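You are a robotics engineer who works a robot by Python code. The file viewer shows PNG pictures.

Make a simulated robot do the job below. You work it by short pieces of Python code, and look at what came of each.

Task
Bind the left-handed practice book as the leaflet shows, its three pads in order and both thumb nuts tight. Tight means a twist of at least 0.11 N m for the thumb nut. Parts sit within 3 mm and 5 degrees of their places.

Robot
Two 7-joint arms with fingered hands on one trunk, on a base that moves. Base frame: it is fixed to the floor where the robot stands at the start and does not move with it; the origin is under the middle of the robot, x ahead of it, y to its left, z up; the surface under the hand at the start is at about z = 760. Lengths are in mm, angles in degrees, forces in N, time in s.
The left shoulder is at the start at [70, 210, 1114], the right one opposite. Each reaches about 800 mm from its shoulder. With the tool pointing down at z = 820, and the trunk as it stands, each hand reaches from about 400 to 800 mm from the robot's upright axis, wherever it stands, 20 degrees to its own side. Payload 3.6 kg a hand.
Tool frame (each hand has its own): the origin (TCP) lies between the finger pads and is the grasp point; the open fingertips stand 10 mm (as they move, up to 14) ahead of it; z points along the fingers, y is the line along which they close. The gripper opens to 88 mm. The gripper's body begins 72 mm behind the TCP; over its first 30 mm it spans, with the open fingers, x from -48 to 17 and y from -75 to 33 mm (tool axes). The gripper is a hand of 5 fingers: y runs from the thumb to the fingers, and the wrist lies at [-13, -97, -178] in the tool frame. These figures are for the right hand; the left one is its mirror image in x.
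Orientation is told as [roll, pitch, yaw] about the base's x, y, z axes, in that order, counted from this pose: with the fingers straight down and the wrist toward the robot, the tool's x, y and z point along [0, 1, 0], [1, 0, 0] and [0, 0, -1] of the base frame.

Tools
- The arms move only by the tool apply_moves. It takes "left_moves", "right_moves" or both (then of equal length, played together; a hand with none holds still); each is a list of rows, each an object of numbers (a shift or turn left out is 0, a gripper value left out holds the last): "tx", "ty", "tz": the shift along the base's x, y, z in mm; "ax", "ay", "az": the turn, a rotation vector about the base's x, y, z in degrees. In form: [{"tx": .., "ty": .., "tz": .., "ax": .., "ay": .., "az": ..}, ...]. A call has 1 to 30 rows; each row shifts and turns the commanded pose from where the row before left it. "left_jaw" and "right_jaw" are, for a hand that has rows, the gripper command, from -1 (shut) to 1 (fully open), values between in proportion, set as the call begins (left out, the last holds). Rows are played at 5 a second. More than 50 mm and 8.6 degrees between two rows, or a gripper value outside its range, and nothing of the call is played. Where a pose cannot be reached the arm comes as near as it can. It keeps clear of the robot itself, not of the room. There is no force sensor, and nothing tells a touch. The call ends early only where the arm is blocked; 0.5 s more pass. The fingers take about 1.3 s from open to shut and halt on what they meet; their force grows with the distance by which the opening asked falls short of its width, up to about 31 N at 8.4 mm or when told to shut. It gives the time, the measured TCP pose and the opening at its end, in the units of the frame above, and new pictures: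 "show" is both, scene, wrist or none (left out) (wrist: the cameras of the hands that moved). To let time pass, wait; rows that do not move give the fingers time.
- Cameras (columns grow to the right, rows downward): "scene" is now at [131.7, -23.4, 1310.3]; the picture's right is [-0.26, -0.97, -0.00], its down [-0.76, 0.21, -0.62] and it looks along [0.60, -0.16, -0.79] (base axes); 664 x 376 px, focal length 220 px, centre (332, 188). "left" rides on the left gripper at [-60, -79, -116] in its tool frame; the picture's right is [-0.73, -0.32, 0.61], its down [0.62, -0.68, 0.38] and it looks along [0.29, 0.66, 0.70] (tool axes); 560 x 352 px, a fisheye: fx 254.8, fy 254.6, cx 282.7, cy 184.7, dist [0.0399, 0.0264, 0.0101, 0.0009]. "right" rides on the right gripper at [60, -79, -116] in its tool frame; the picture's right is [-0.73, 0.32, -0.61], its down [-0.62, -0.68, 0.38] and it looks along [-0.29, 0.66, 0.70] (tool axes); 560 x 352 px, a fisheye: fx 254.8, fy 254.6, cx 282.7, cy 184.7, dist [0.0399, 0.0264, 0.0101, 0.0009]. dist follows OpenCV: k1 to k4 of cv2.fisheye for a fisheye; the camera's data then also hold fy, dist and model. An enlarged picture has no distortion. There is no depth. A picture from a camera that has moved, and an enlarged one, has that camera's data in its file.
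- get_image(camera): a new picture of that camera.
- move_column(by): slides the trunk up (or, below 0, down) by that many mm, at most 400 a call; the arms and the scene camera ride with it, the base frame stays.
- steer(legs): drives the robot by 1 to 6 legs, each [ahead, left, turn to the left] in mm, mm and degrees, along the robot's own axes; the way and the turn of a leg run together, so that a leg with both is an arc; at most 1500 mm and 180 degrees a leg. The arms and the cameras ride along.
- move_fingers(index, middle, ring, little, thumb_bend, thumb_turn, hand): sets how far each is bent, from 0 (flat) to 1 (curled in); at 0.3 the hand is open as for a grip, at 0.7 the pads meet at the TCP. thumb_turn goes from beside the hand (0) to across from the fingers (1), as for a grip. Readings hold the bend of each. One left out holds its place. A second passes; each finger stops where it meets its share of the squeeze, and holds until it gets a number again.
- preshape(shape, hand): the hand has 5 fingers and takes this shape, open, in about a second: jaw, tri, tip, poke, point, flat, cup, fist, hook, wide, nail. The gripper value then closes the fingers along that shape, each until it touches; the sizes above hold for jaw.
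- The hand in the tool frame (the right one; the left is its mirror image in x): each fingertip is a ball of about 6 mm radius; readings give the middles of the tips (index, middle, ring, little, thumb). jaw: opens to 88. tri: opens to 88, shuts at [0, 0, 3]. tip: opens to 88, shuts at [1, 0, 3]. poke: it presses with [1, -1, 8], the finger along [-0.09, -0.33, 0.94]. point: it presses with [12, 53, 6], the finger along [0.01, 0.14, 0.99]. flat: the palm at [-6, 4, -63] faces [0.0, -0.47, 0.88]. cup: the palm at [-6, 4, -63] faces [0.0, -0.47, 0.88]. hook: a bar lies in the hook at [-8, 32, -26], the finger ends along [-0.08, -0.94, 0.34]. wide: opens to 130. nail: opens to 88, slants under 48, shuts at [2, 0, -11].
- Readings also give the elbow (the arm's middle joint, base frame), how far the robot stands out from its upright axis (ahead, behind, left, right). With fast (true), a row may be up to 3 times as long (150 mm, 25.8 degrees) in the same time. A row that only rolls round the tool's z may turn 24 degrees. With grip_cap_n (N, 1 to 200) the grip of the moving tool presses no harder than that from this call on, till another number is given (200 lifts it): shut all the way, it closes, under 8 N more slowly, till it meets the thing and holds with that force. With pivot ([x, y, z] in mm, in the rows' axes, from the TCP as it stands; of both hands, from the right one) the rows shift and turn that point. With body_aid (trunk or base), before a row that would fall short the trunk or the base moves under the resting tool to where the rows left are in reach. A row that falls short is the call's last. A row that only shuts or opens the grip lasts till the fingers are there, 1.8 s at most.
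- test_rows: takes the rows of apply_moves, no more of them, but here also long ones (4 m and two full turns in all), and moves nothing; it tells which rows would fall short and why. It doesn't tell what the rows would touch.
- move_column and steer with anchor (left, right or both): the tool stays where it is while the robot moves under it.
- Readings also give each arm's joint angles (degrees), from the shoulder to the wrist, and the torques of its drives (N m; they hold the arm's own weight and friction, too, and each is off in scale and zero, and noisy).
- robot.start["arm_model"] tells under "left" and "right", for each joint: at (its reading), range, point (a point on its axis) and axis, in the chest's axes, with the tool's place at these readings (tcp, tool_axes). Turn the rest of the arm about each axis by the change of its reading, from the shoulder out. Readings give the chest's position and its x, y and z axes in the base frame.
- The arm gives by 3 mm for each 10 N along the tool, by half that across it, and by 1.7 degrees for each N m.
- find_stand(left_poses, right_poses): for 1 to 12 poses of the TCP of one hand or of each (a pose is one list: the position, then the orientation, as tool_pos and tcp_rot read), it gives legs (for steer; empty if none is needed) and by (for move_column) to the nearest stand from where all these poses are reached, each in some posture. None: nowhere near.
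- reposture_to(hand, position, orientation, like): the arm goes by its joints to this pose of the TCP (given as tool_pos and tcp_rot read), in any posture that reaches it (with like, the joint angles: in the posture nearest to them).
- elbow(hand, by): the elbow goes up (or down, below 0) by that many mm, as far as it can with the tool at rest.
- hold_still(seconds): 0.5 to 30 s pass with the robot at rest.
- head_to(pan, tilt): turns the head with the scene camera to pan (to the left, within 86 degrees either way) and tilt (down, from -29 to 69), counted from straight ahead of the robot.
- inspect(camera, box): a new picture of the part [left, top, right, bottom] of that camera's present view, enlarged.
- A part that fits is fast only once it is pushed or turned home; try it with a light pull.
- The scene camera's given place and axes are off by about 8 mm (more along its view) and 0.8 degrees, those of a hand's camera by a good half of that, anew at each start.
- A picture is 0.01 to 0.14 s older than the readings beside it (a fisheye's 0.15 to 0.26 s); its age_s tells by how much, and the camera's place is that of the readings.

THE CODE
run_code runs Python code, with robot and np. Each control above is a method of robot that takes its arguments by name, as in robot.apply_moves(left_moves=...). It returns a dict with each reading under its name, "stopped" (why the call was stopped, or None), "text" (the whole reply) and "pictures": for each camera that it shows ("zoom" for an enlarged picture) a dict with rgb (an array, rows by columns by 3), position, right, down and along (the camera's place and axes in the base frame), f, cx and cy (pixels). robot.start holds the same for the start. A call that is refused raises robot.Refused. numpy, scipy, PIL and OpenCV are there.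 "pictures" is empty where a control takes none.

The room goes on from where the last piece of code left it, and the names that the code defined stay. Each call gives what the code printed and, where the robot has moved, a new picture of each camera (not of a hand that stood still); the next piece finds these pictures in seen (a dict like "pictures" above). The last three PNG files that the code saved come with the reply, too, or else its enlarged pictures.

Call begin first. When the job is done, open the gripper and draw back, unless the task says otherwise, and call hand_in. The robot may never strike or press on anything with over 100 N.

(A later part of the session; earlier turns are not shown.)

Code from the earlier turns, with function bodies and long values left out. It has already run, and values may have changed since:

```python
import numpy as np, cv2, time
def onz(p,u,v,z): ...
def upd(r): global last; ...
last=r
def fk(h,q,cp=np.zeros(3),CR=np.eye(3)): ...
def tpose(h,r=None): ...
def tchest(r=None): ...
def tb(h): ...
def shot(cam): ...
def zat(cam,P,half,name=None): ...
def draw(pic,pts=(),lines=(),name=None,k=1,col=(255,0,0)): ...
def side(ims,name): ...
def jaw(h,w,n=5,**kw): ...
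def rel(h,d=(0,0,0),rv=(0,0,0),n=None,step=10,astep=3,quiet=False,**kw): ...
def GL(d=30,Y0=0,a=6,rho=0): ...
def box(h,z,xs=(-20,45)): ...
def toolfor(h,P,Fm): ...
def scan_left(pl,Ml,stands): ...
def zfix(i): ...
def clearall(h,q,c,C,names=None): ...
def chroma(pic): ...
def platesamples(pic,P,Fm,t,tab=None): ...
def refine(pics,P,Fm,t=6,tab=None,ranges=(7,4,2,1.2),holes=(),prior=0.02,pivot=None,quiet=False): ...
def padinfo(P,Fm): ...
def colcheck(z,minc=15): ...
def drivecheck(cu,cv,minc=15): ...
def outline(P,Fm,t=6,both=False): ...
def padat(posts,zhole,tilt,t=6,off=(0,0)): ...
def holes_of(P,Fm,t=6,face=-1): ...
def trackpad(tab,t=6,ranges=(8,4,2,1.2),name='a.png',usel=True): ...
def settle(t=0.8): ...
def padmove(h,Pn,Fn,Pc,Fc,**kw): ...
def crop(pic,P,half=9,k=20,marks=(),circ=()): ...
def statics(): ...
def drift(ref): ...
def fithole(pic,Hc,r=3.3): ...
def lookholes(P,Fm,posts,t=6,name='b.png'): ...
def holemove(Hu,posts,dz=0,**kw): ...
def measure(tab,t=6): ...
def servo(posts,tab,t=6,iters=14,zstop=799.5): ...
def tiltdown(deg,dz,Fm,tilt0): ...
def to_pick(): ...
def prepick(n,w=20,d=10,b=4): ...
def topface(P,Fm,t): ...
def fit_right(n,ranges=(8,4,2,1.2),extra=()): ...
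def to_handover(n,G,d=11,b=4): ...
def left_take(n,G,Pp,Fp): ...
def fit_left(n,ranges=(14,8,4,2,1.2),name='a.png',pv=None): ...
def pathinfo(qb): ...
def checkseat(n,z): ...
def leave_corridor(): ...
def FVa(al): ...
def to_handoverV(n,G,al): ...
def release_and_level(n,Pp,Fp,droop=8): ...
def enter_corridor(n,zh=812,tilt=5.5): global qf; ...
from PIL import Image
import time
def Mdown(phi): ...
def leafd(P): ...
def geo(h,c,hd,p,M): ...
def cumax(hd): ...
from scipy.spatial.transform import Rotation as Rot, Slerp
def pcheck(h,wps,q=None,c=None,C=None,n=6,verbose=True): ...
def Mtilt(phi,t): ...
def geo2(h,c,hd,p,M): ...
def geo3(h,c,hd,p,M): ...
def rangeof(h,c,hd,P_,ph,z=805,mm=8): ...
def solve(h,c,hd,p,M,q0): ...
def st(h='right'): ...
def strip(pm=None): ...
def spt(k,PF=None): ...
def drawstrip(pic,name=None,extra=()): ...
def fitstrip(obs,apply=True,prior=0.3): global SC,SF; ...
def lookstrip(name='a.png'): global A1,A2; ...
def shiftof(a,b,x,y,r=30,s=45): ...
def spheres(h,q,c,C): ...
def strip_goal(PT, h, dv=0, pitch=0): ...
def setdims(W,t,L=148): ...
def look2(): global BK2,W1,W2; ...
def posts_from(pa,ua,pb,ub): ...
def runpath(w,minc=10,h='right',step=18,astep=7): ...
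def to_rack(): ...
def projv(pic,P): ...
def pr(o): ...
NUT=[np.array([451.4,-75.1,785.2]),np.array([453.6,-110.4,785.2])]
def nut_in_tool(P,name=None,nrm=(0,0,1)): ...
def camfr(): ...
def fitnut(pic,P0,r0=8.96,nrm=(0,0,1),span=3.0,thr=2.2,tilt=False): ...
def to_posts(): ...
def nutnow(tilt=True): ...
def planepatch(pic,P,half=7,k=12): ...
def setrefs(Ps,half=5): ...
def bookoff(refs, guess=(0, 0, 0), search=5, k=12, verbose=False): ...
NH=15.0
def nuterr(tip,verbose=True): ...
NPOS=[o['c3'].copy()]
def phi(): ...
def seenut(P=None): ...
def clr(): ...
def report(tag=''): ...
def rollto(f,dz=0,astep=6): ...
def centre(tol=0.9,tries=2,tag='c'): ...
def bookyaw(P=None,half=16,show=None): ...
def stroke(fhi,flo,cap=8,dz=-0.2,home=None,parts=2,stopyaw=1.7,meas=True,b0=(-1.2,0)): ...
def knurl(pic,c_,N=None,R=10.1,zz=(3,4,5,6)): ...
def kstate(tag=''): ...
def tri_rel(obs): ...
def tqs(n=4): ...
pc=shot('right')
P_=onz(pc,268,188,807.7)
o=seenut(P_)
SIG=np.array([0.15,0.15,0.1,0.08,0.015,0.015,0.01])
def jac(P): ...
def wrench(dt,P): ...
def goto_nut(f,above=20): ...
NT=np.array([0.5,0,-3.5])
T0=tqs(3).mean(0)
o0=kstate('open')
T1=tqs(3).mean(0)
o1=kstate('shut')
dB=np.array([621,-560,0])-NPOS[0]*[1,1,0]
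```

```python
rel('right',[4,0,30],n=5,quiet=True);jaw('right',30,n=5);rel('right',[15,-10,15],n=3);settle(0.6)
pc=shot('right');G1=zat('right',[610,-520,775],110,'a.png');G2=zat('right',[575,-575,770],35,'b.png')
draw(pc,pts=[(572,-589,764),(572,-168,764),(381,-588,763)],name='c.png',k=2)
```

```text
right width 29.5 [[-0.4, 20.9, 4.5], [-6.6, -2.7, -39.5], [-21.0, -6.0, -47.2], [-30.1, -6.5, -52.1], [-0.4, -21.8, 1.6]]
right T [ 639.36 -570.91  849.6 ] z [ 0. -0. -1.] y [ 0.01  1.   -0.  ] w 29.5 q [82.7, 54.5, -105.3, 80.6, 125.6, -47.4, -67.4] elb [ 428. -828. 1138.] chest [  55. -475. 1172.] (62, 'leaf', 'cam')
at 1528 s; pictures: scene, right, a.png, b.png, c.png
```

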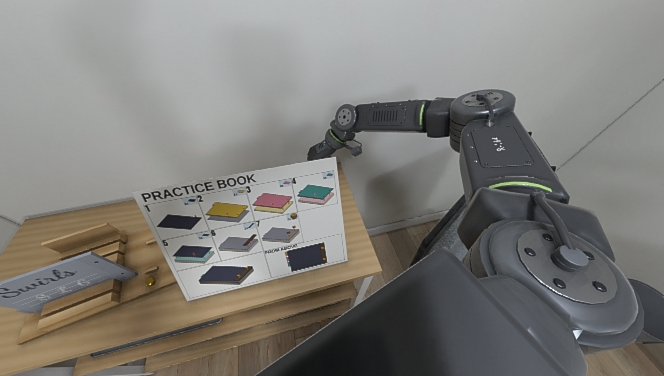

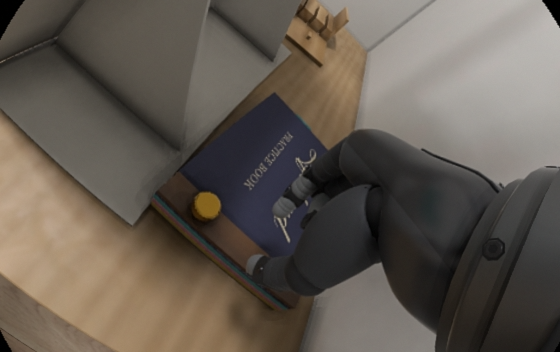

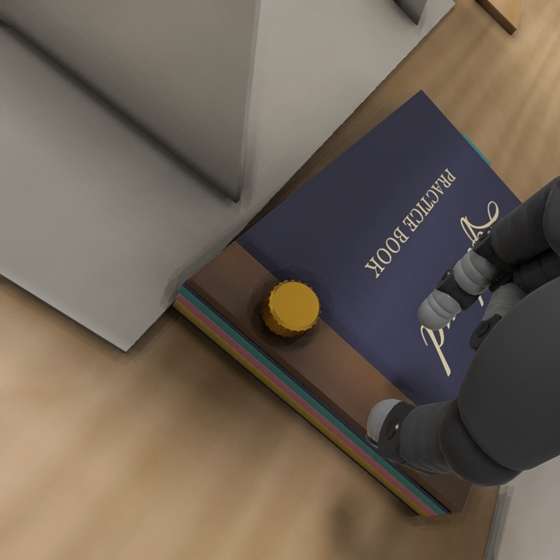

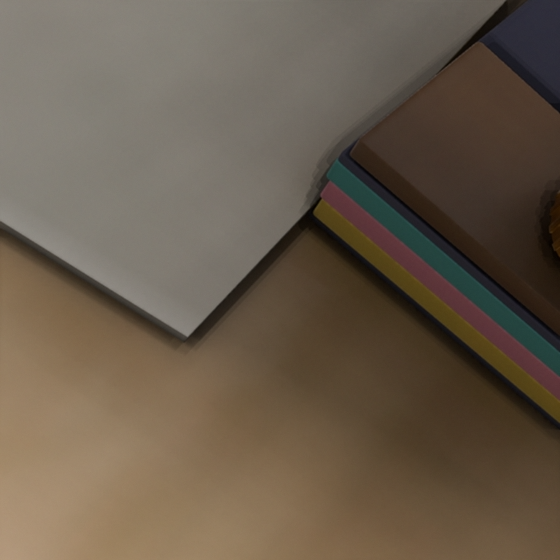

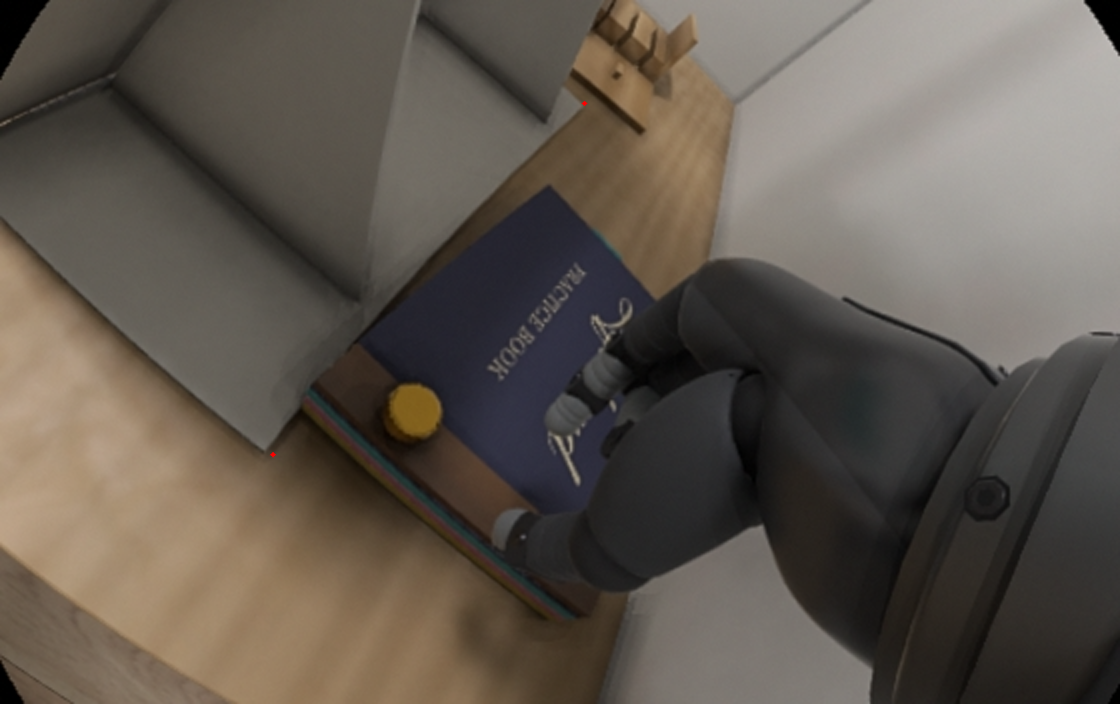

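```python
o=seenut(onz(G1,294,306,807.7));print(pr(o));NPOS[0]=o['c3'].copy();print('yaw',bookyaw(),'left corner',onz(G1,421,91,786).round(1),'plate corner',onz(G2,187,337,764).round(1))
def Mleft(phi_,tx,ty=0):
    M=Mdown(phi_);return M@Rot.from_euler('xy',[tx,ty],degrees=True).as_matrix()
print(Mleft(-90,30).round(2),Mleft(-90,-30).round(2))
res=[];t0=time.time()
for cv in (-300,-350,-400):
  for cz in (1120,1180,1240):
    for hd in (-8,0,8):
      c_=np.array([cumax(hd)-10,cv,cz])
      rr=[rangeof('right',c_,hd,P_,range(0,140,10),mm=10) for P_ in ([622,-555],[702,-554])]
      bl=None
      for f in (-60,-75,-90):
        for tx in (0,-20,-40,-55):
          for ty in (0,-20):
            M=Mleft(f,tx,ty);p=np.array([650,-380,793])-M@np.array([0,0,3]);g=geo3('left',c_,hd,p,M)
            if g is not None and (bl is None or g[1]['m']>bl[0]['m']): bl=(g[1],f,tx,ty)
      print(cv,cz,hd,rr,None if bl is None else ({k:v for k,v in bl[0].items() if k in('m','d','cl')},bl[1:]))
print(time.time()-t0)
```

```text
([604.58, -557.15, 807.7], np.float64(8.94), 116, [604.63, -556.95, 807.34])
yaw -7.2 left corner [ 596.2 -358.8  786. ] plate corner [ 569.  -590.1  764. ]
[[ 1.    0.   -0.  ]
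 [ 0.   -0.87  0.5 ]
 [ 0.   -0.5  -0.87]] [[ 1.    0.    0.  ]
 [ 0.   -0.87 -0.5 ]
 [ 0.    0.5  -0.87]]
-300 1120 -8 [(50, 90), (40, 50)] ({'m': 21, 'd': 540, 'cl': 27}, (-75, -40, -20))
-300 1120 0 [(50, 100), (30, 80)] ({'m': 18, 'd': 551, 'cl': 23}, (-75, -40, -20))
-300 1120 8 [(50, 100), (30, 80)] ({'m': 3, 'd': 570, 'cl': 4}, (-75, -40, 0))
-300 1180 -8 [(50, 90), None] ({'m': 11, 'd': 548, 'cl': 13}, (-75, -40, 0))
-300 1180 0 [(50, 110), (40, 70)] ({'m': 8, 'd': 558, 'cl': 10}, (-75, -40, 0))
-300 1180 8 [(50, 110), (40, 80)] ({'m': -16, 'd': 583, 'cl': -20}, (-60, -40, -20))
-300 1240 -8 [(60, 80), None] ({'m': -2, 'd': 566, 'cl': -3}, (-75, 0, 0))
-300 1240 0 [(50, 100), (40, 60)] ({'m': -9, 'd': 578, 'cl': -11}, (-75, 0, 0))
-300 1240 8 [(50, 100), (40, 60)] ({'m': -25, 'd': 586, 'cl': -32}, (-60, -20, 0))
-350 1120 -8 [(50, 100), (30, 60)] ({'m': 15, 'd': 535, 'cl': 19}, (-75, -40, -20))
-350 1120 0 [(50, 110), (20, 80)] ({'m': 15, 'd': 545, 'cl': 18}, (-75, -40, -20))
-350 1120 8 [(50, 110), (20, 80)] ({'m': -2, 'd': 563, 'cl': -2}, (-75, -40, 0))
-350 1180 -8 [(50, 100), (40, 50)] ({'m': 5, 'd': 549, 'cl': 6}, (-90, 0, 0))
-350 1180 0 [(50, 110), (30, 80)] ({'m': 2, 'd': 551, 'cl': 3}, (-75, -40, 0))
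-350 1180 8 [(50, 110), (30, 80)] ({'m': -20, 'd': 576, 'cl': -25}, (-60, -40, -20))
-350 1240 -8 [(50, 90), None] ({'m': 4, 'd': 574, 'cl': 5}, (-90, 0, 0))
-350 1240 0 [(50, 110), (30, 70)] ({'m': -3, 'd': 564, 'cl': -4}, (-75, 0, 0))
-350 1240 8 [(50, 110), (30, 70)] ({'m': -24, 'd': 587, 'cl': -30}, (-60, 0, 0))
-400 1120 -8 [(50, 100), (30, 70)] ({'m': 9, 'd': 533, 'cl': 11}, (-75, -55, 0))
-400 1120 0 [(50, 120), (20, 80)] ({'m': 9, 'd': 541, 'cl': 11}, (-75, -55, 0))
-400 1120 8 [(50, 120), (20, 80)] ({'m': -9, 'd': 560, 'cl': -11}, (-75, -40, 0))
-400 1180 -8 [(50, 100), (30, 60)] ({'m': 5, 'd': 539, 'cl': 7}, (-90, 0, 0))
-400 1180 0 [(50, 120), (20, 80)] ({'m': 3, 'd': 550, 'cl': 4}, (-90, 0, 0))
-400 1180 8 [(50, 120), (20, 80)] ({'m': -18, 'd': 572, 'cl': -22}, (-75, 0, 0))
-400 1240 -8 [(50, 90), (40, 40)] ({'m': 5, 'd': 565, 'cl': 8}, (-90, 0, 0))
-400 1240 0 [(50, 110), (30, 70)] ({'m': 1, 'd': 576, 'cl': 1}, (-90, 0, 0))
-400 1240 8 [(50, 120), (30, 80)] ({'m': -22, 'd': 576, 'cl': -27}, (-60, 0, 0))
1.6189172267913818
at 1528 s; pictures: 2651_zoom.png, 2652_zoom.png
```

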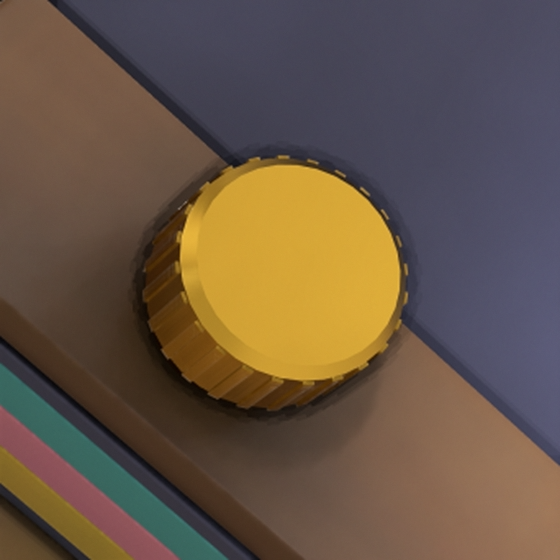

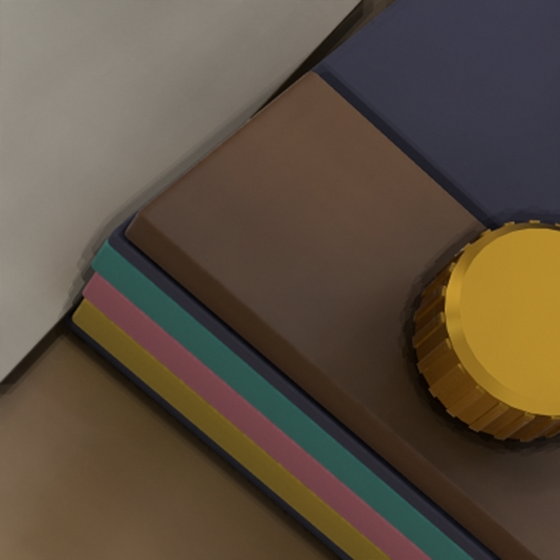

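```python
NEAR=NPOS[0].copy()
upd(robot.preshape(shape='tri',hand='right'));jaw('right',30,n=6)
to_rack()
runpath([([452,-85,850],Mdown(-25))],10);settle(0.6)
o=seenut(NUT[0]);print(pr(o));NPOS[0]=o['c3'].copy()
Mn=Mdown(-28);NT=np.array([-0.3,-0.2,-1.8]);pn=NPOS[0]-Mn@NT
runpath([(pn+[0,0,25],Mn),(pn+[0,0,10],Mn)],5,step=8);settle(0.6)
o=seenut();p,M=tpose('right');print(pr(o),M.T@(o['c3']-p));zat('right',NPOS[0]+[10,0,0],40,'a.png')
```

```text
right width 30.9 [[6.9, 21.5, 3.1], [-6.8, 20.6, 3.5], [-20.6, -6.2, -46.8], [-30.9, -6.8, -51.9], [-0.5, -21.1, 2.5]]
right T [ 653.56 -558.45  871.9 ] z [-0.  0. -1.] y [0.09 1.   0.  ] w 30.9 q [85.5, 53.4, -105.4, 80.4, 123.9, -46.7, -60.1] elb [ 433. -827. 1144.] chest [  55. -475. 1172.] (48, 'leaf', 'cam')
to 1400 {('right', 'leaf'): (43, 'cam'), ('right', 'wall'): (60, 'hand')}
to -150 -474.9250390997693 {('right', 'leaf'): (67, 'fing'), ('right', 'wall'): (59, 'hand')}
to -150 -100 {}
right T [ 366.88  -79.94 1030.9 ] z [ 0. -0. -1.] y [ 0.91 -0.42  0.01] w 30.9 q [87.0, 22.0, -123.5, 101.0, 48.6, -81.2, 135.3] elb [ 277. -294. 1373.] chest [-151. -102. 1404.] (116, 'pads', 'fing')
to -60 -100 {}
to 1300 {('right', 'leaf'): (41, 'fing'), ('right', 'pads'): (39, 'fing')}
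right T [448.76 -83.03 849.6 ] z [-0. -0. -1.] y [ 0.91 -0.42 -0.  ] w 30.9 q [80.0, 16.8, -130.0, 91.6, 44.5, -73.8, 140.2] elb [ 363. -267. 1231.] chest [ -58. -100. 1299.] (2, 'pads', 'hand')
([449.85, -74.96, 785.2], np.float64(8.959), 112, [449.85, -74.97, 785.18])
right T [452.49 -74.27 790.7 ] z [ 0. -0. -1.] y [ 0.88 -0.47  0.  ] w 30.9 q [69.6, 12.2, -127.2, 77.2, 41.7, -71.7, 139.3] elb [ 343. -246. 1180.] chest [ -58. -100. 1300.] (-22, 'pads', 'cam')
Traceback (most recent call last):
  File "code202", line 8, in <module>
    o=seenut();p,M=tpose('right');print(pr(o),M.T@(o['c3']-p));zat('right',NPOS[0]+[10,0,0],40,'a.png')
                                                   ~^^^^^^
TypeError: 'NoneType' object is not subscriptable
at 1555 s; pictures: scene, right, left, 2666_zoom.png, 2671_zoom.png
```

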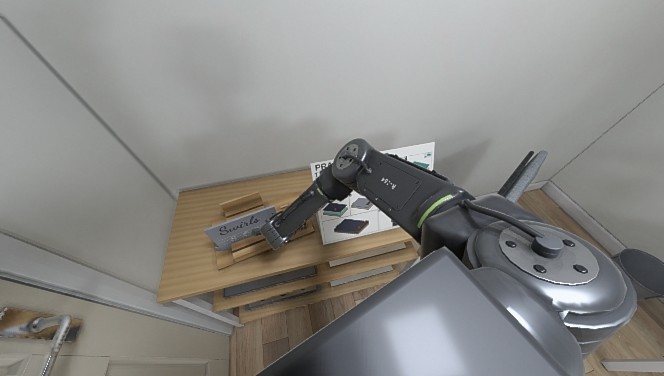

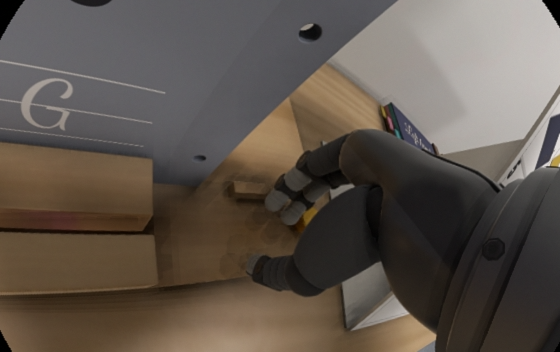

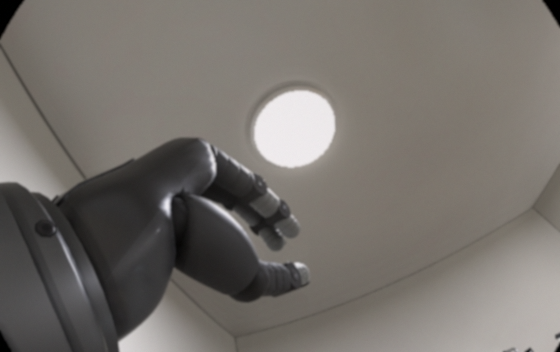

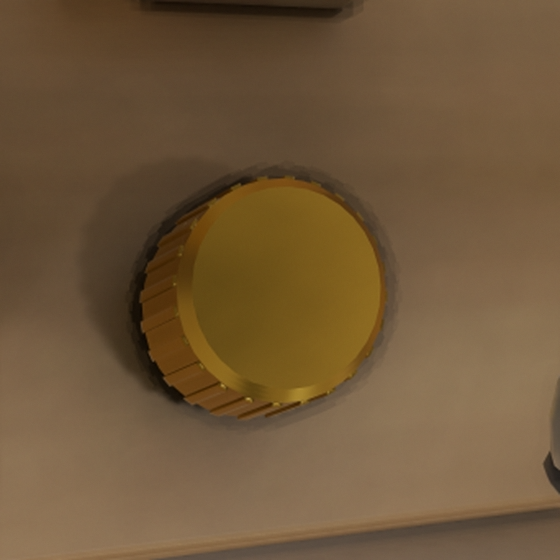

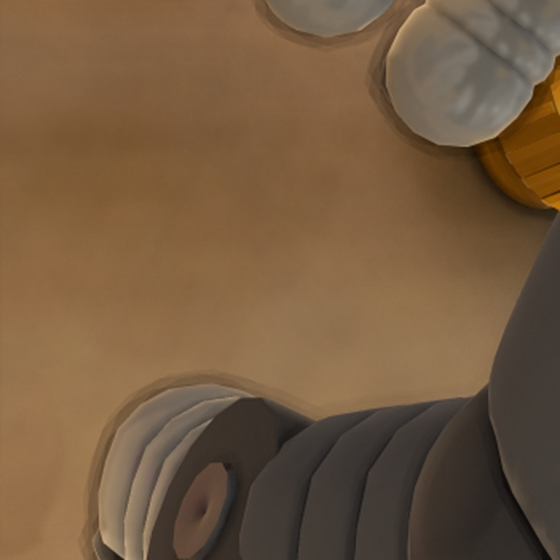

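```python
print(pn,last['text'][:600])
rel('right',[0,0,45],n=6);settle(0.6)
G1=zat('right',[462,-95,778],50,'a.png');zat('scene',[462,-100,790],80,'b.png')
```

```text
[450.17 -74.8  783.38] time: 1555.4
left_tool_pos: [155.1, -220.7, 1799.2]
left_tcp_rot: [168.2, -82.3, 60.8]
left_grip_width: 13.5
left_shape: fingers
left_bend: [0.71, 0.71, 1.0, 1.0, 0.59, 1.0]
left_fingertips: [[-7.8, 3.9, 3.7], [6.8, 2.9, 3.2], [21.4, -4.4, -55.7], [29.9, -3.7, -59.4], [1.5, -22.6, 2.5]]
left_joint angles: [145.2, 0.3, -90.7, 62.3, -88.6, -58.5, -91.1]
left_joint torques: [10.88, 4.24, 4.89, -3.16, 0.54, -0.14, 0.03]
left_elbow: [146.5, 120.4, 1549.7]
right_tool_pos: [436.4, -141.1, 790.7]
right_tcp_rot: [-0.1, -0.1, -36.5]
right_grip_width: 30.9
right_shape: tri
right_bend: [0.56, 0.57, 0.95, 
right T [448.96 -75.01 834.7 ] z [ 0. -0. -1.] y [ 0.88 -0.47  0.  ] w 30.9 q [74.6, 15.9, -125.0, 86.5, 43.0, -76.7, 138.9] elb [ 354. -265. 1202.] chest [ -58. -100. 1300.] (-11, 'pads', 'hand')
at 1558 s; pictures: scene, right, a.png, b.png
```

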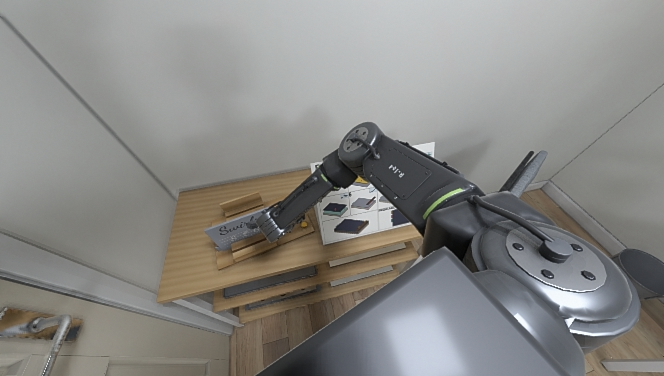

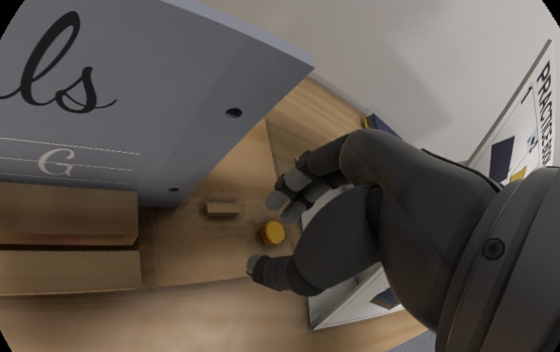

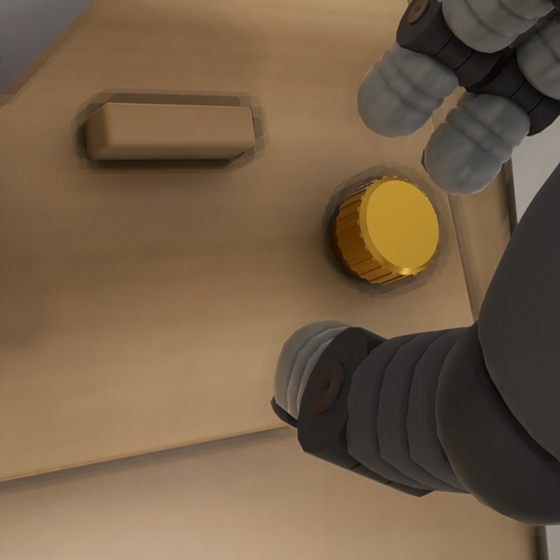

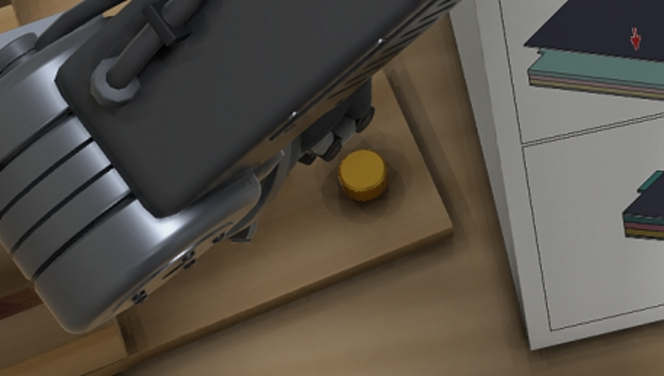

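```python
o=seenut(onz(G1,402,225,785.2));print(pr(o));NPOS[0]=o['c3'].copy()
jaw('right',40,n=5)
Mn=Mtilt(-22,7);pn=NPOS[0]-[0,0,5]-Mn@np.array([-0.3,-0.2,3]);print(pn)
pcheck('right',[(pn+[0,0,35],Mn),(pn,Mn)])
runpath([(pn+[0,0,35],Mn),(pn+[0,0,18],Mn)],5,step=6,astep=2);settle(0.6)
o=seenut();p,M=tpose('right');print(pr(o),(o['c3']-[0,0,5]-p-M@np.array([-0.3,-0.2,3])).round(1));zat('right',NPOS[0]+[10,0,0],40,'a.png');zat('scene',[462,-130,850],90,'b.png')
```

```text
([469.93, -115.82, 785.2], np.float64(9.018), 114, [469.55, -115.0, 786.27])
right width 40.0 [[6.9, 25.4, 3.2], [-6.9, 25.6, 2.4], [-20.6, -6.2, -46.8], [-30.9, -6.8, -51.9], [0.2, -26.6, 1.3]]
[ 469.99 -114.46  784.21]
[ 470. -114.  819.] [  75.   18. -129.   82.   44.  -71.  128.] elb [ 356. -275. 1204.] {'leaf': (15, 'hand'), 'pads': (30, 'cam')}
[ 470. -114.  784.] [  70.   15. -129.   74.   43.  -68.  128.] elb [ 346. -263. 1179.] {'leaf': (13, 'hand'), 'pads': (28, 'cam')}
worst {'leaf': (13, 'hand'), 'pads': (27, 'hand')} err 0.0
right T [ 469.58 -113.66  800.6 ] z [-0.04 -0.12 -0.99] y [ 0.93 -0.37  0.  ] w 40.0 q [71.9, 16.5, -128.5, 78.3, 43.0, -70.1, 127.6] elb [ 352. -266. 1192.] chest [ -59. -100. 1302.] (-31, 'pads', 'cam')
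([469.68, -114.39, 786.27], np.float64(8.93), 111, [469.84, -114.71, 785.85]) [  0.8  -0.6 -16.8]
at 1563 s; pictures: scene, right, a.png, b.png
```

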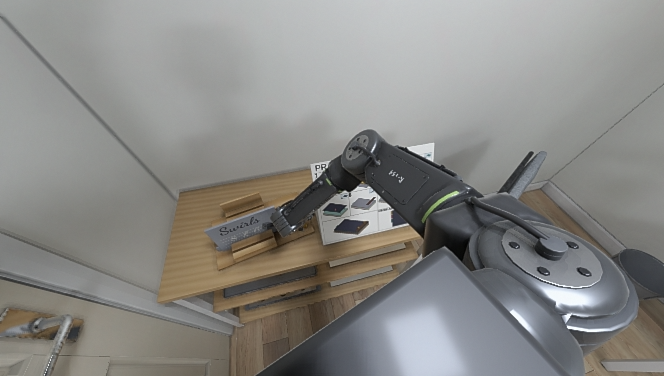

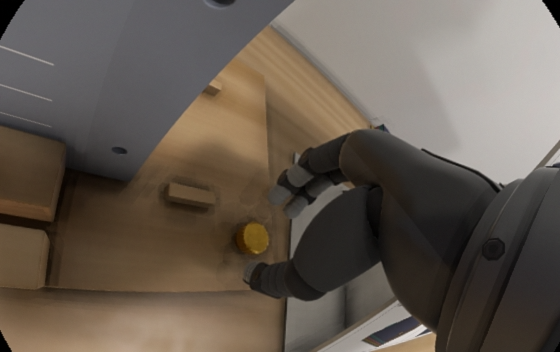

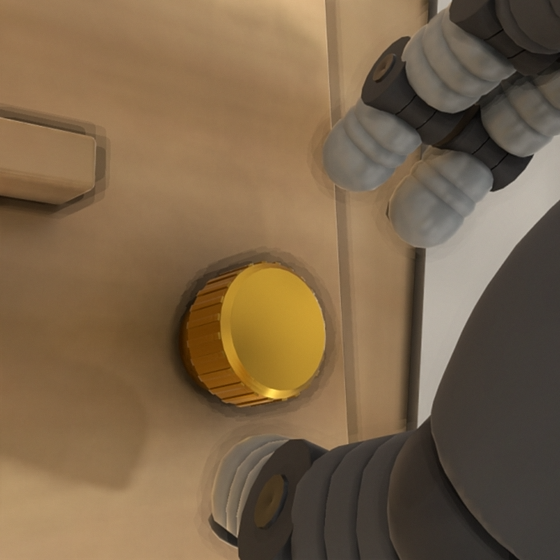

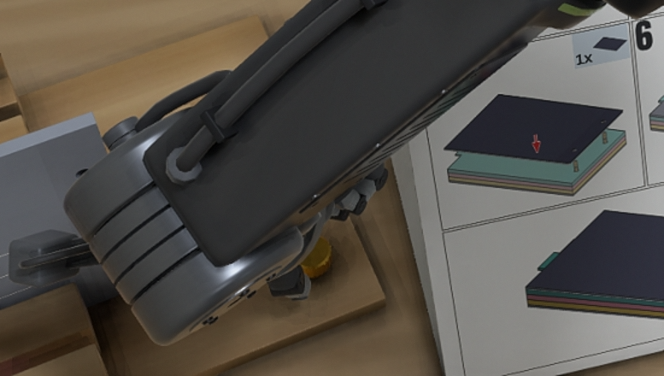

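```python
rel('right',[0.8,-0.6,-16.3],n=5,quiet=True);settle(0.6)
for i in range(2):
    o=seenut();p,M=tpose('right');d=(o['c3']-[0,0,5]-p-M@np.array([-0.3,-0.2,3]));print(d.round(1))
    if np.abs(d).max()<1: break
    rel('right',d,n=1,quiet=True);settle(0.6)
jaw('right',15.5,n=8);settle(0.5)
o=seenut();cp,cR=camfr();NC=cR.T@(o['c3']-cp);print(NC)
rel('right',[0,0,20],step=6,quiet=True);settle(0.7)
o2=nutnow();print(pr(o2),o2['cam'].round(1),np.degrees(o2['nrm'][:2]).round(1));NC=o2['cam'];settle(3);o3=nutnow();print(o3['cam'].round(1),np.degrees(o3['nrm'][:2]).round(1));side([o['img'],o3['img']],'a.png')
```

```text
[ 0.8  1.5 -1. ]
[ 0.7 -0.1 -0.6]
right width 17.7 [[7.0, 12.7, 3.0], [-8.3, 12.0, 3.0], [-21.5, -5.8, -51.9], [-31.1, -6.2, -56.7], [1.4, -12.8, 2.1]]
[ -5.03  28.59 152.35]
([471.7, -116.03, 801.38], np.float64(9.424), 46, [469.47, -111.2, 806.83]) [ -5.1  27.9 145.6] [0.8 0.9]
[ -5.8  29.2 147.7] [0.2 2.9]
at 1575 s; pictures: scene, right, a.png
```

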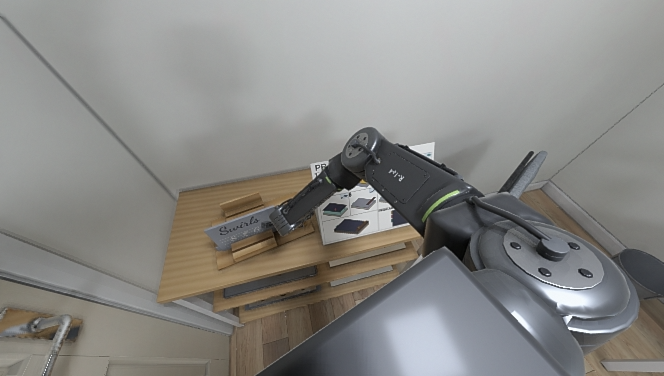

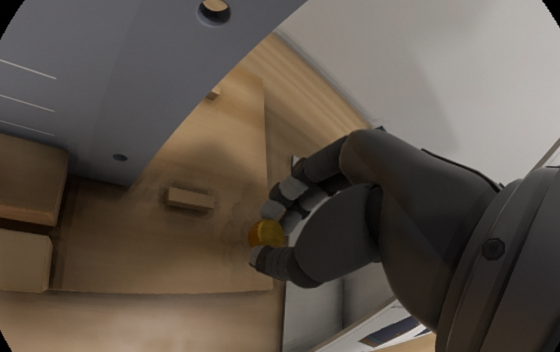

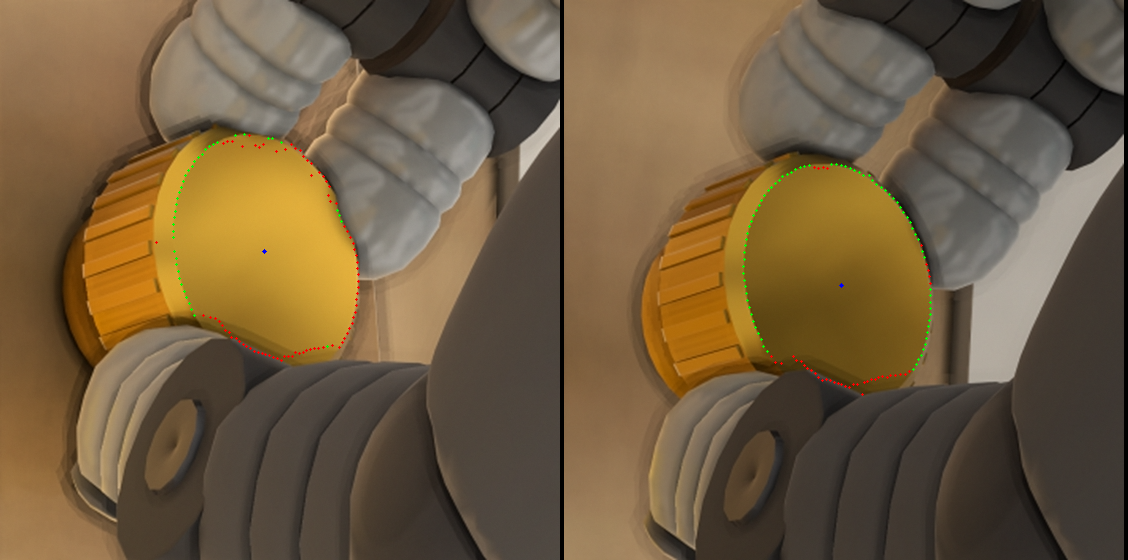

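```python
NC=o3['cam']
for i in range(2):
    settle(3);o4=nutnow();print(o4['cam'].round(2),np.degrees(o4['nrm'][:2]).round(1),o4['n'],last['right_grip_width'],last['right_fingertips'][:2],last['right_fingertips'][4])
side([o3['img'],o4['img']],'a.png')
```

```text
[ -5.84  29.12 147.45] [0.  2.7] 74 14.5 [[6.4, 13.5, 4.1], [-7.2, 11.0, 3.2]] [0.0, -15.5, 2.7]
[ -5.85  29.15 147.63] [0.2 2.7] 76 14.5 [[6.4, 13.5, 4.1], [-7.2, 11.0, 3.2]] [0.0, -15.5, 2.7]
at 1581 s; pictures: scene, a.png
```

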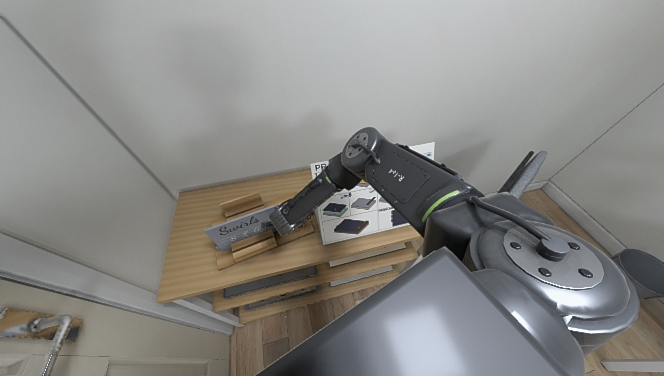

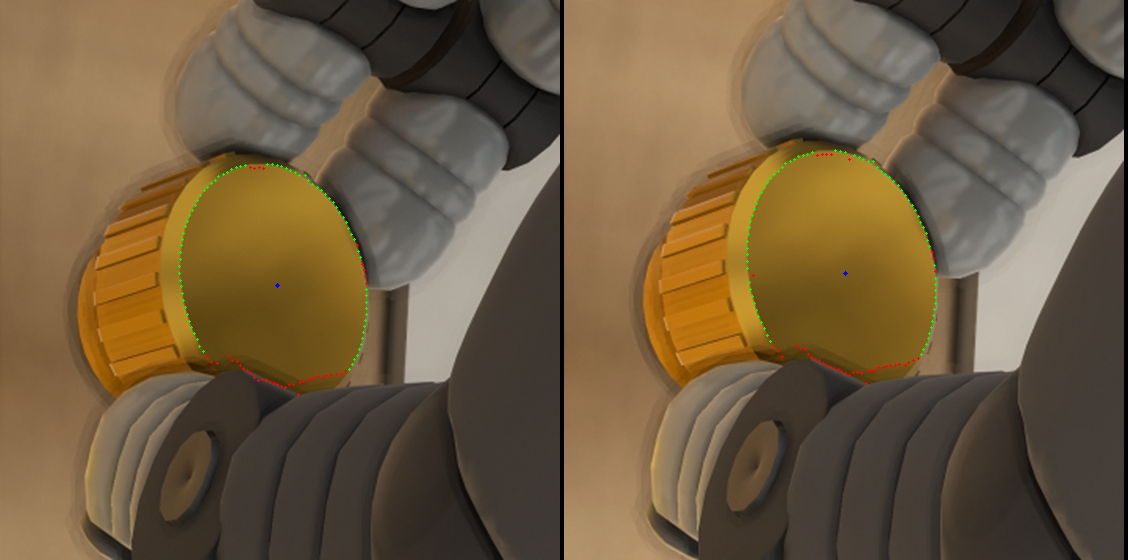

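```python
NC=o4['cam'];cp,cR=camfr();NN=cR.T@o4['nrm'];p,M=tpose('right');NNt=M.T@o4['nrm']
def nutnow(tilt=True):
    cp,cR=camfr();P=cp+cR@NC;z_=zat('right',P,20);o=fitnut(z_,P,tilt=tilt,nrm=cR@NN)
    if o is not None: o['cam']=cR.T@(o['c5' if tilt else 'c3']-cp);o['pic']=z_
    return o
runpath([([466,-100,835],Mtilt(-23,4))],5,step=8)
to_posts()
FAR=np.array([684,-567,803.])
def Mupright(f):
    M=Mdown(f);n=M@NNt;return Rot.from_rotvec(np.cross(n,[0,0,1])).as_matrix()@M
pcheck('right',[(FAR+[0,0,8],Mdown(f)) for f in (100,95,90,60,30,25,20)])
runpath([(FAR+[0,0,45],Mupright(92)),(FAR+[0,0,33],Mupright(92))],10,step=8,astep=3);settle(0.7)
o=nutnow();print(pr(o),o['c5'].round(2),np.degrees(o['nrm'][:2]).round(1),o['cam'].round(2),NC.round(2))
W1=zat('right',FAR-[0,0,3],18);side([o['img'],W1['rgb']],'a.png');G0=zat('right',[650,-560,792],75,'b.png')
```

```text
right T [466.36 -99.08 833.6 ] z [-0.02 -0.07 -1.  ] y [ 0.92 -0.4   0.01] w 14.5 q [76.3, 17.9, -127.7, 85.8, 43.6, -73.4, 132.3] elb [ 360. -275. 1212.] chest [ -59.  -99. 1300.] (6, 'pads', 'cam')
right T [456.36 -85.12 927.9 ] z [ 0.  0. -1.] y [ 0.91 -0.42  0.  ] w 14.4 q [92.2, 20.1, -129.8, 102.6, 51.8, -77.0, 139.1] elb [ 373. -284. 1293.] chest [ -59.  -99. 1300.] (27, 'pads', 'fing')
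to 1400 {('right', 'leaf'): (43, 'fing'), ('right', 'pads'): (44, 'fing')}
to -150 -100 {}
right T [ 451.52 -184.86 1098.6 ] z [ 0.    0.01 -1.  ] y [0.03 1.   0.01] w 14.4 q [84.3, 52.6, -103.7, 78.1, 125.7, -49.5, -64.8] elb [ 232. -446. 1370.] chest [-149.  -99. 1399.] (85, 'leaf', 'fing')
to -150 -475 {}
to 54 -475 {('right', 'leaf'): (66, 'fing'), ('right', 'wall'): (58, 'hand')}
to 1175 {('right', 'leaf'): (46, 'cam'), ('right', 'wall'): (60, 'hand')}
[ 684. -567.  811.] [ 73.  38. -98.  47. 134. -63. -92.] elb [ 457. -750. 1099.] {'wall': (9, 'wrist')}
[ 684. -567.  811.] [ 74.  41. -99.  52. 133. -58. -87.] elb [ 454. -762. 1102.] {'wall': (17, 'wrist')}
[ 684. -567.  811.] [  74.   43. -100.   56.  132.  -53.  -81.] elb [ 451. -772. 1105.] {'wall': (25, 'wrist')}
[ 684. -567.  811.] [  83.   49. -116.   75.  119.  -25.  -38.] elb [ 443. -804. 1139.] {'wall': (39, 'fing')}
[ 684. -567.  811.] [  89.   49. -125.   87.   54.  -25.   54.] elb [ 445. -803. 1157.] {'leaf': (32, 'fore'), 'wall': (44, 'hand')}
[ 684. -567.  811.] [  87.   49. -122.   88.   49.  -29.   62.] elb [ 444. -805. 1151.] {'leaf': (25, 'fore'), 'wall': (44, 'hand')}
[ 684. -567.  811.] [  86.   49. -120.   89.   45.  -34.   69.] elb [ 444. -804. 1147.] {'leaf': (18, 'fore'), 'wall': (45, 'hand')}
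worst {'leaf': (18, 'fore'), 'wall': (9, 'wrist')} err 0.06
right T [ 683.63 -568.06  834.8 ] z [ 0.08 -0.01 -1.  ] y [-0.04  1.   -0.02] w 14.4 q [77.6, 47.5, -100.3, 66.1, 126.3, -49.7, -77.2] elb [ 443. -796. 1123.] chest [  50. -478. 1177.] (35, 'wall', 'hand')
([684.21, -569.94, 834.29], np.float64(9.021), 86, [683.78, -570.45, 835.05]) [ 684.39 -569.61  833.9 ] [-1.2  0.3] [ -6.2   29.34 147.78] [ -5.85  29.15 147.63]
at 1606 s; pictures: scene, right, left, a.png, b.png
```

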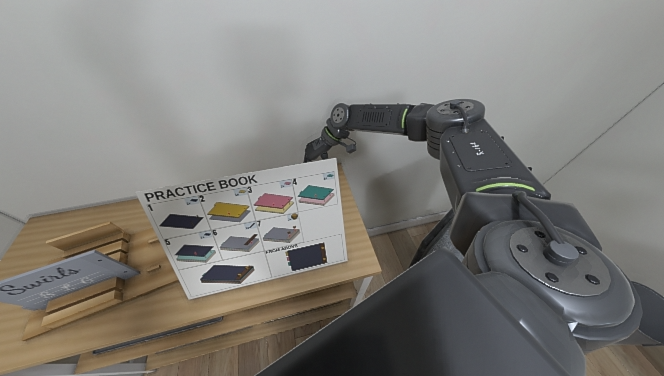

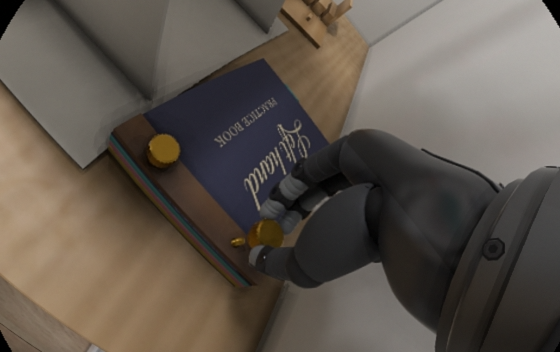

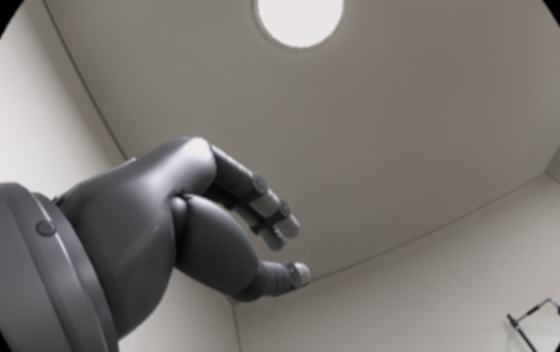

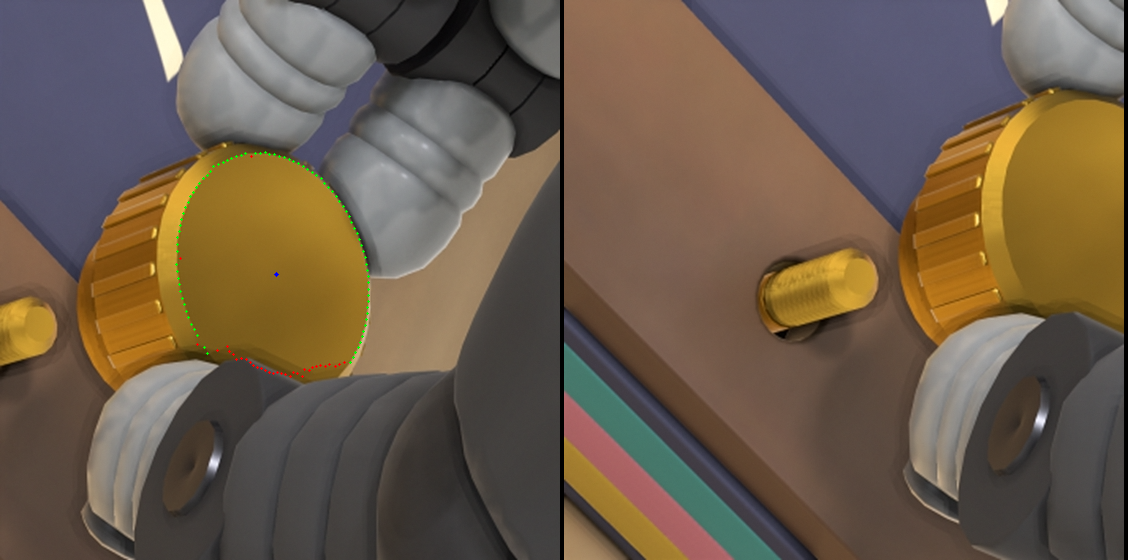

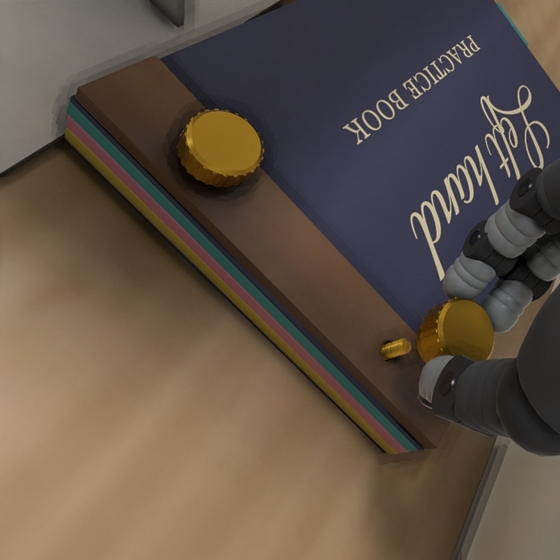

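```python
on=seenut(onz(G0,222,143,807.7));NEAR=on['c3'].copy();print(pr(on))
TIPF=onz(W1,296,276,NEAR[2]-5.1);print(TIPF,np.linalg.norm((TIPF-NEAR)[:2]));DT=TIPF-NEAR
def nuterr2():
    o=nutnow();on=seenut(NEAR);n=o['nrm'];b=(o['c5']+o['c3'])/2-n*NH;e=b-(on['c3']+DT)
    print('nut bottom - tip',e.round(2),'tilt',np.degrees(n[:2]).round(1),'n',o['n'],on['n'],'cam',o['cam'].round(1),'tq',np.round(last['right_joint torques'],1)[[0,2,5]]);return e,o
e,o=nuterr2()
rv=np.degrees(np.cross(o['nrm'],[0,0,1]))*0.7
rel('right',[-e[0],-e[1],-6],rv,n=2,quiet=True);settle(0.6);e,o=nuterr2()
for hgt in (5,2.5):
    rel('right',[-0.8*e[0],-0.8*e[1],hgt-e[2]],n=1,quiet=True);settle(0.6);e,o=nuterr2()
Image.fromarray(o['img']).save('a.png')
```

```text
([605.16, -558.34, 807.7], np.float64(8.867), 114, [605.01, -557.43, 806.24])
[ 684.34 -567.47  801.14] 79.96331903337138
nut bottom - tip [ 0.07 -2.69 18.43] tilt [-1.2  0.3] n 76 113 cam [ -6.2  29.3 147.7] tq [13.5  5.5  0.1]
nut bottom - tip [ 0.28 -0.41 12.01] tilt [-0.2 -0. ] n 87 115 cam [ -6.2  29.3 147.7] tq [13.8  5.3  0.1]
nut bottom - tip [-0.31 -0.51  4.  ] tilt [-0.3  0. ] n 83 115 cam [ -6.2  29.4 147.8] tq [13.7  5.3  0.1]
nut bottom - tip [-0.04  0.05  2.75] tilt [-0.4  0.1] n 80 116 cam [ -6.2  29.4 148. ] tq [13.6  5.3  0.1]
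at 1610 s; pictures: scene, right, a.png
```

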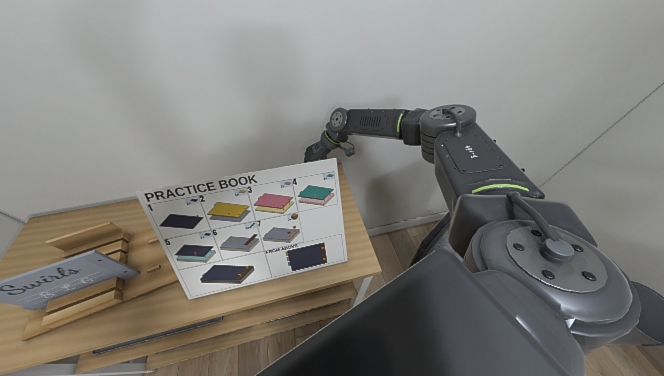

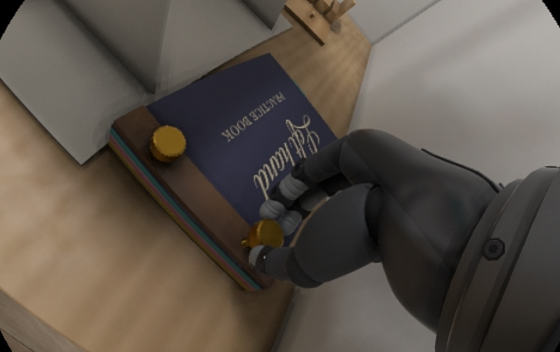

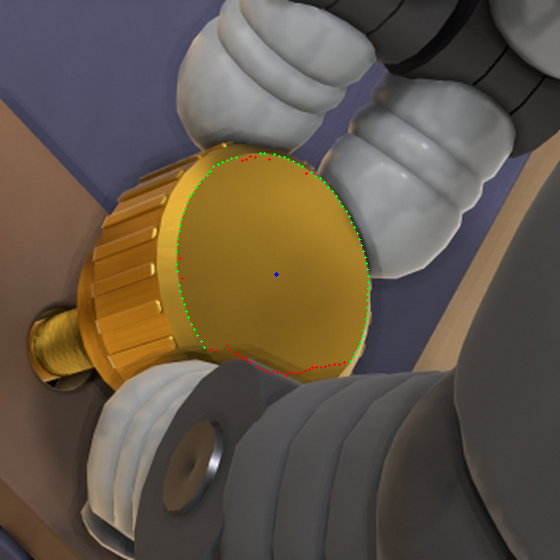

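```python
ez=[e[2]]
for i in range(8):
    rel('right',[-0.5*e[0]*(e[2]>0),-0.5*e[1]*(e[2]>0),-1.5],n=1,quiet=True);settle(0.6);e,o=nuterr2();ez.append(e[2])
    if len(ez)>3 and e[2]<-4 and ez[-3]-ez[-1]<0.6: break
Image.fromarray(o['img']).save('a.png')
```

```text
nut bottom - tip [-0.66 -0.08  1.59] tilt [-0.3  0.1] n 81 115 cam [ -6.2  29.4 147.9] tq [13.6  5.2  0.1]
nut bottom - tip [ 0.51  0.22 -0.16] tilt [-0.3  0.4] n 80 114 cam [ -6.2  29.4 148. ] tq [13.7  5.2  0.1]
nut bottom - tip [ 0.82  0.87 -3.15] tilt [1.6 1.2] n 76 113 cam [ -6.1  29.4 148.2] tq [13.6  5.2  0.1]
nut bottom - tip [ 2.43  3.27 -7.1 ] tilt [3.3 1.5] n 49 114 cam [ -6.1  29.9 150.7] tq [13.7  5.2  0.1]
nut bottom - tip [ 0.8   1.7  -5.78] tilt [4.6 4.4] n 39 113 cam [ -5.9  29.5 147.6] tq [13.5  5.2  0.1]
nut bottom - tip [ 1.3   2.01 -8.63] tilt [0.7 3.7] n 48 107 cam [ -6.8  29.9 149.9] tq [13.6  5.2  0.1]
nut bottom - tip [-0.12 -0.47 -6.15] tilt [-0.4 -0.3] n 83 110 cam [ -7.3  29.8 146.9] tq [14.   5.6  0.2]
at 1618 s; pictures: scene, right, a.png
```

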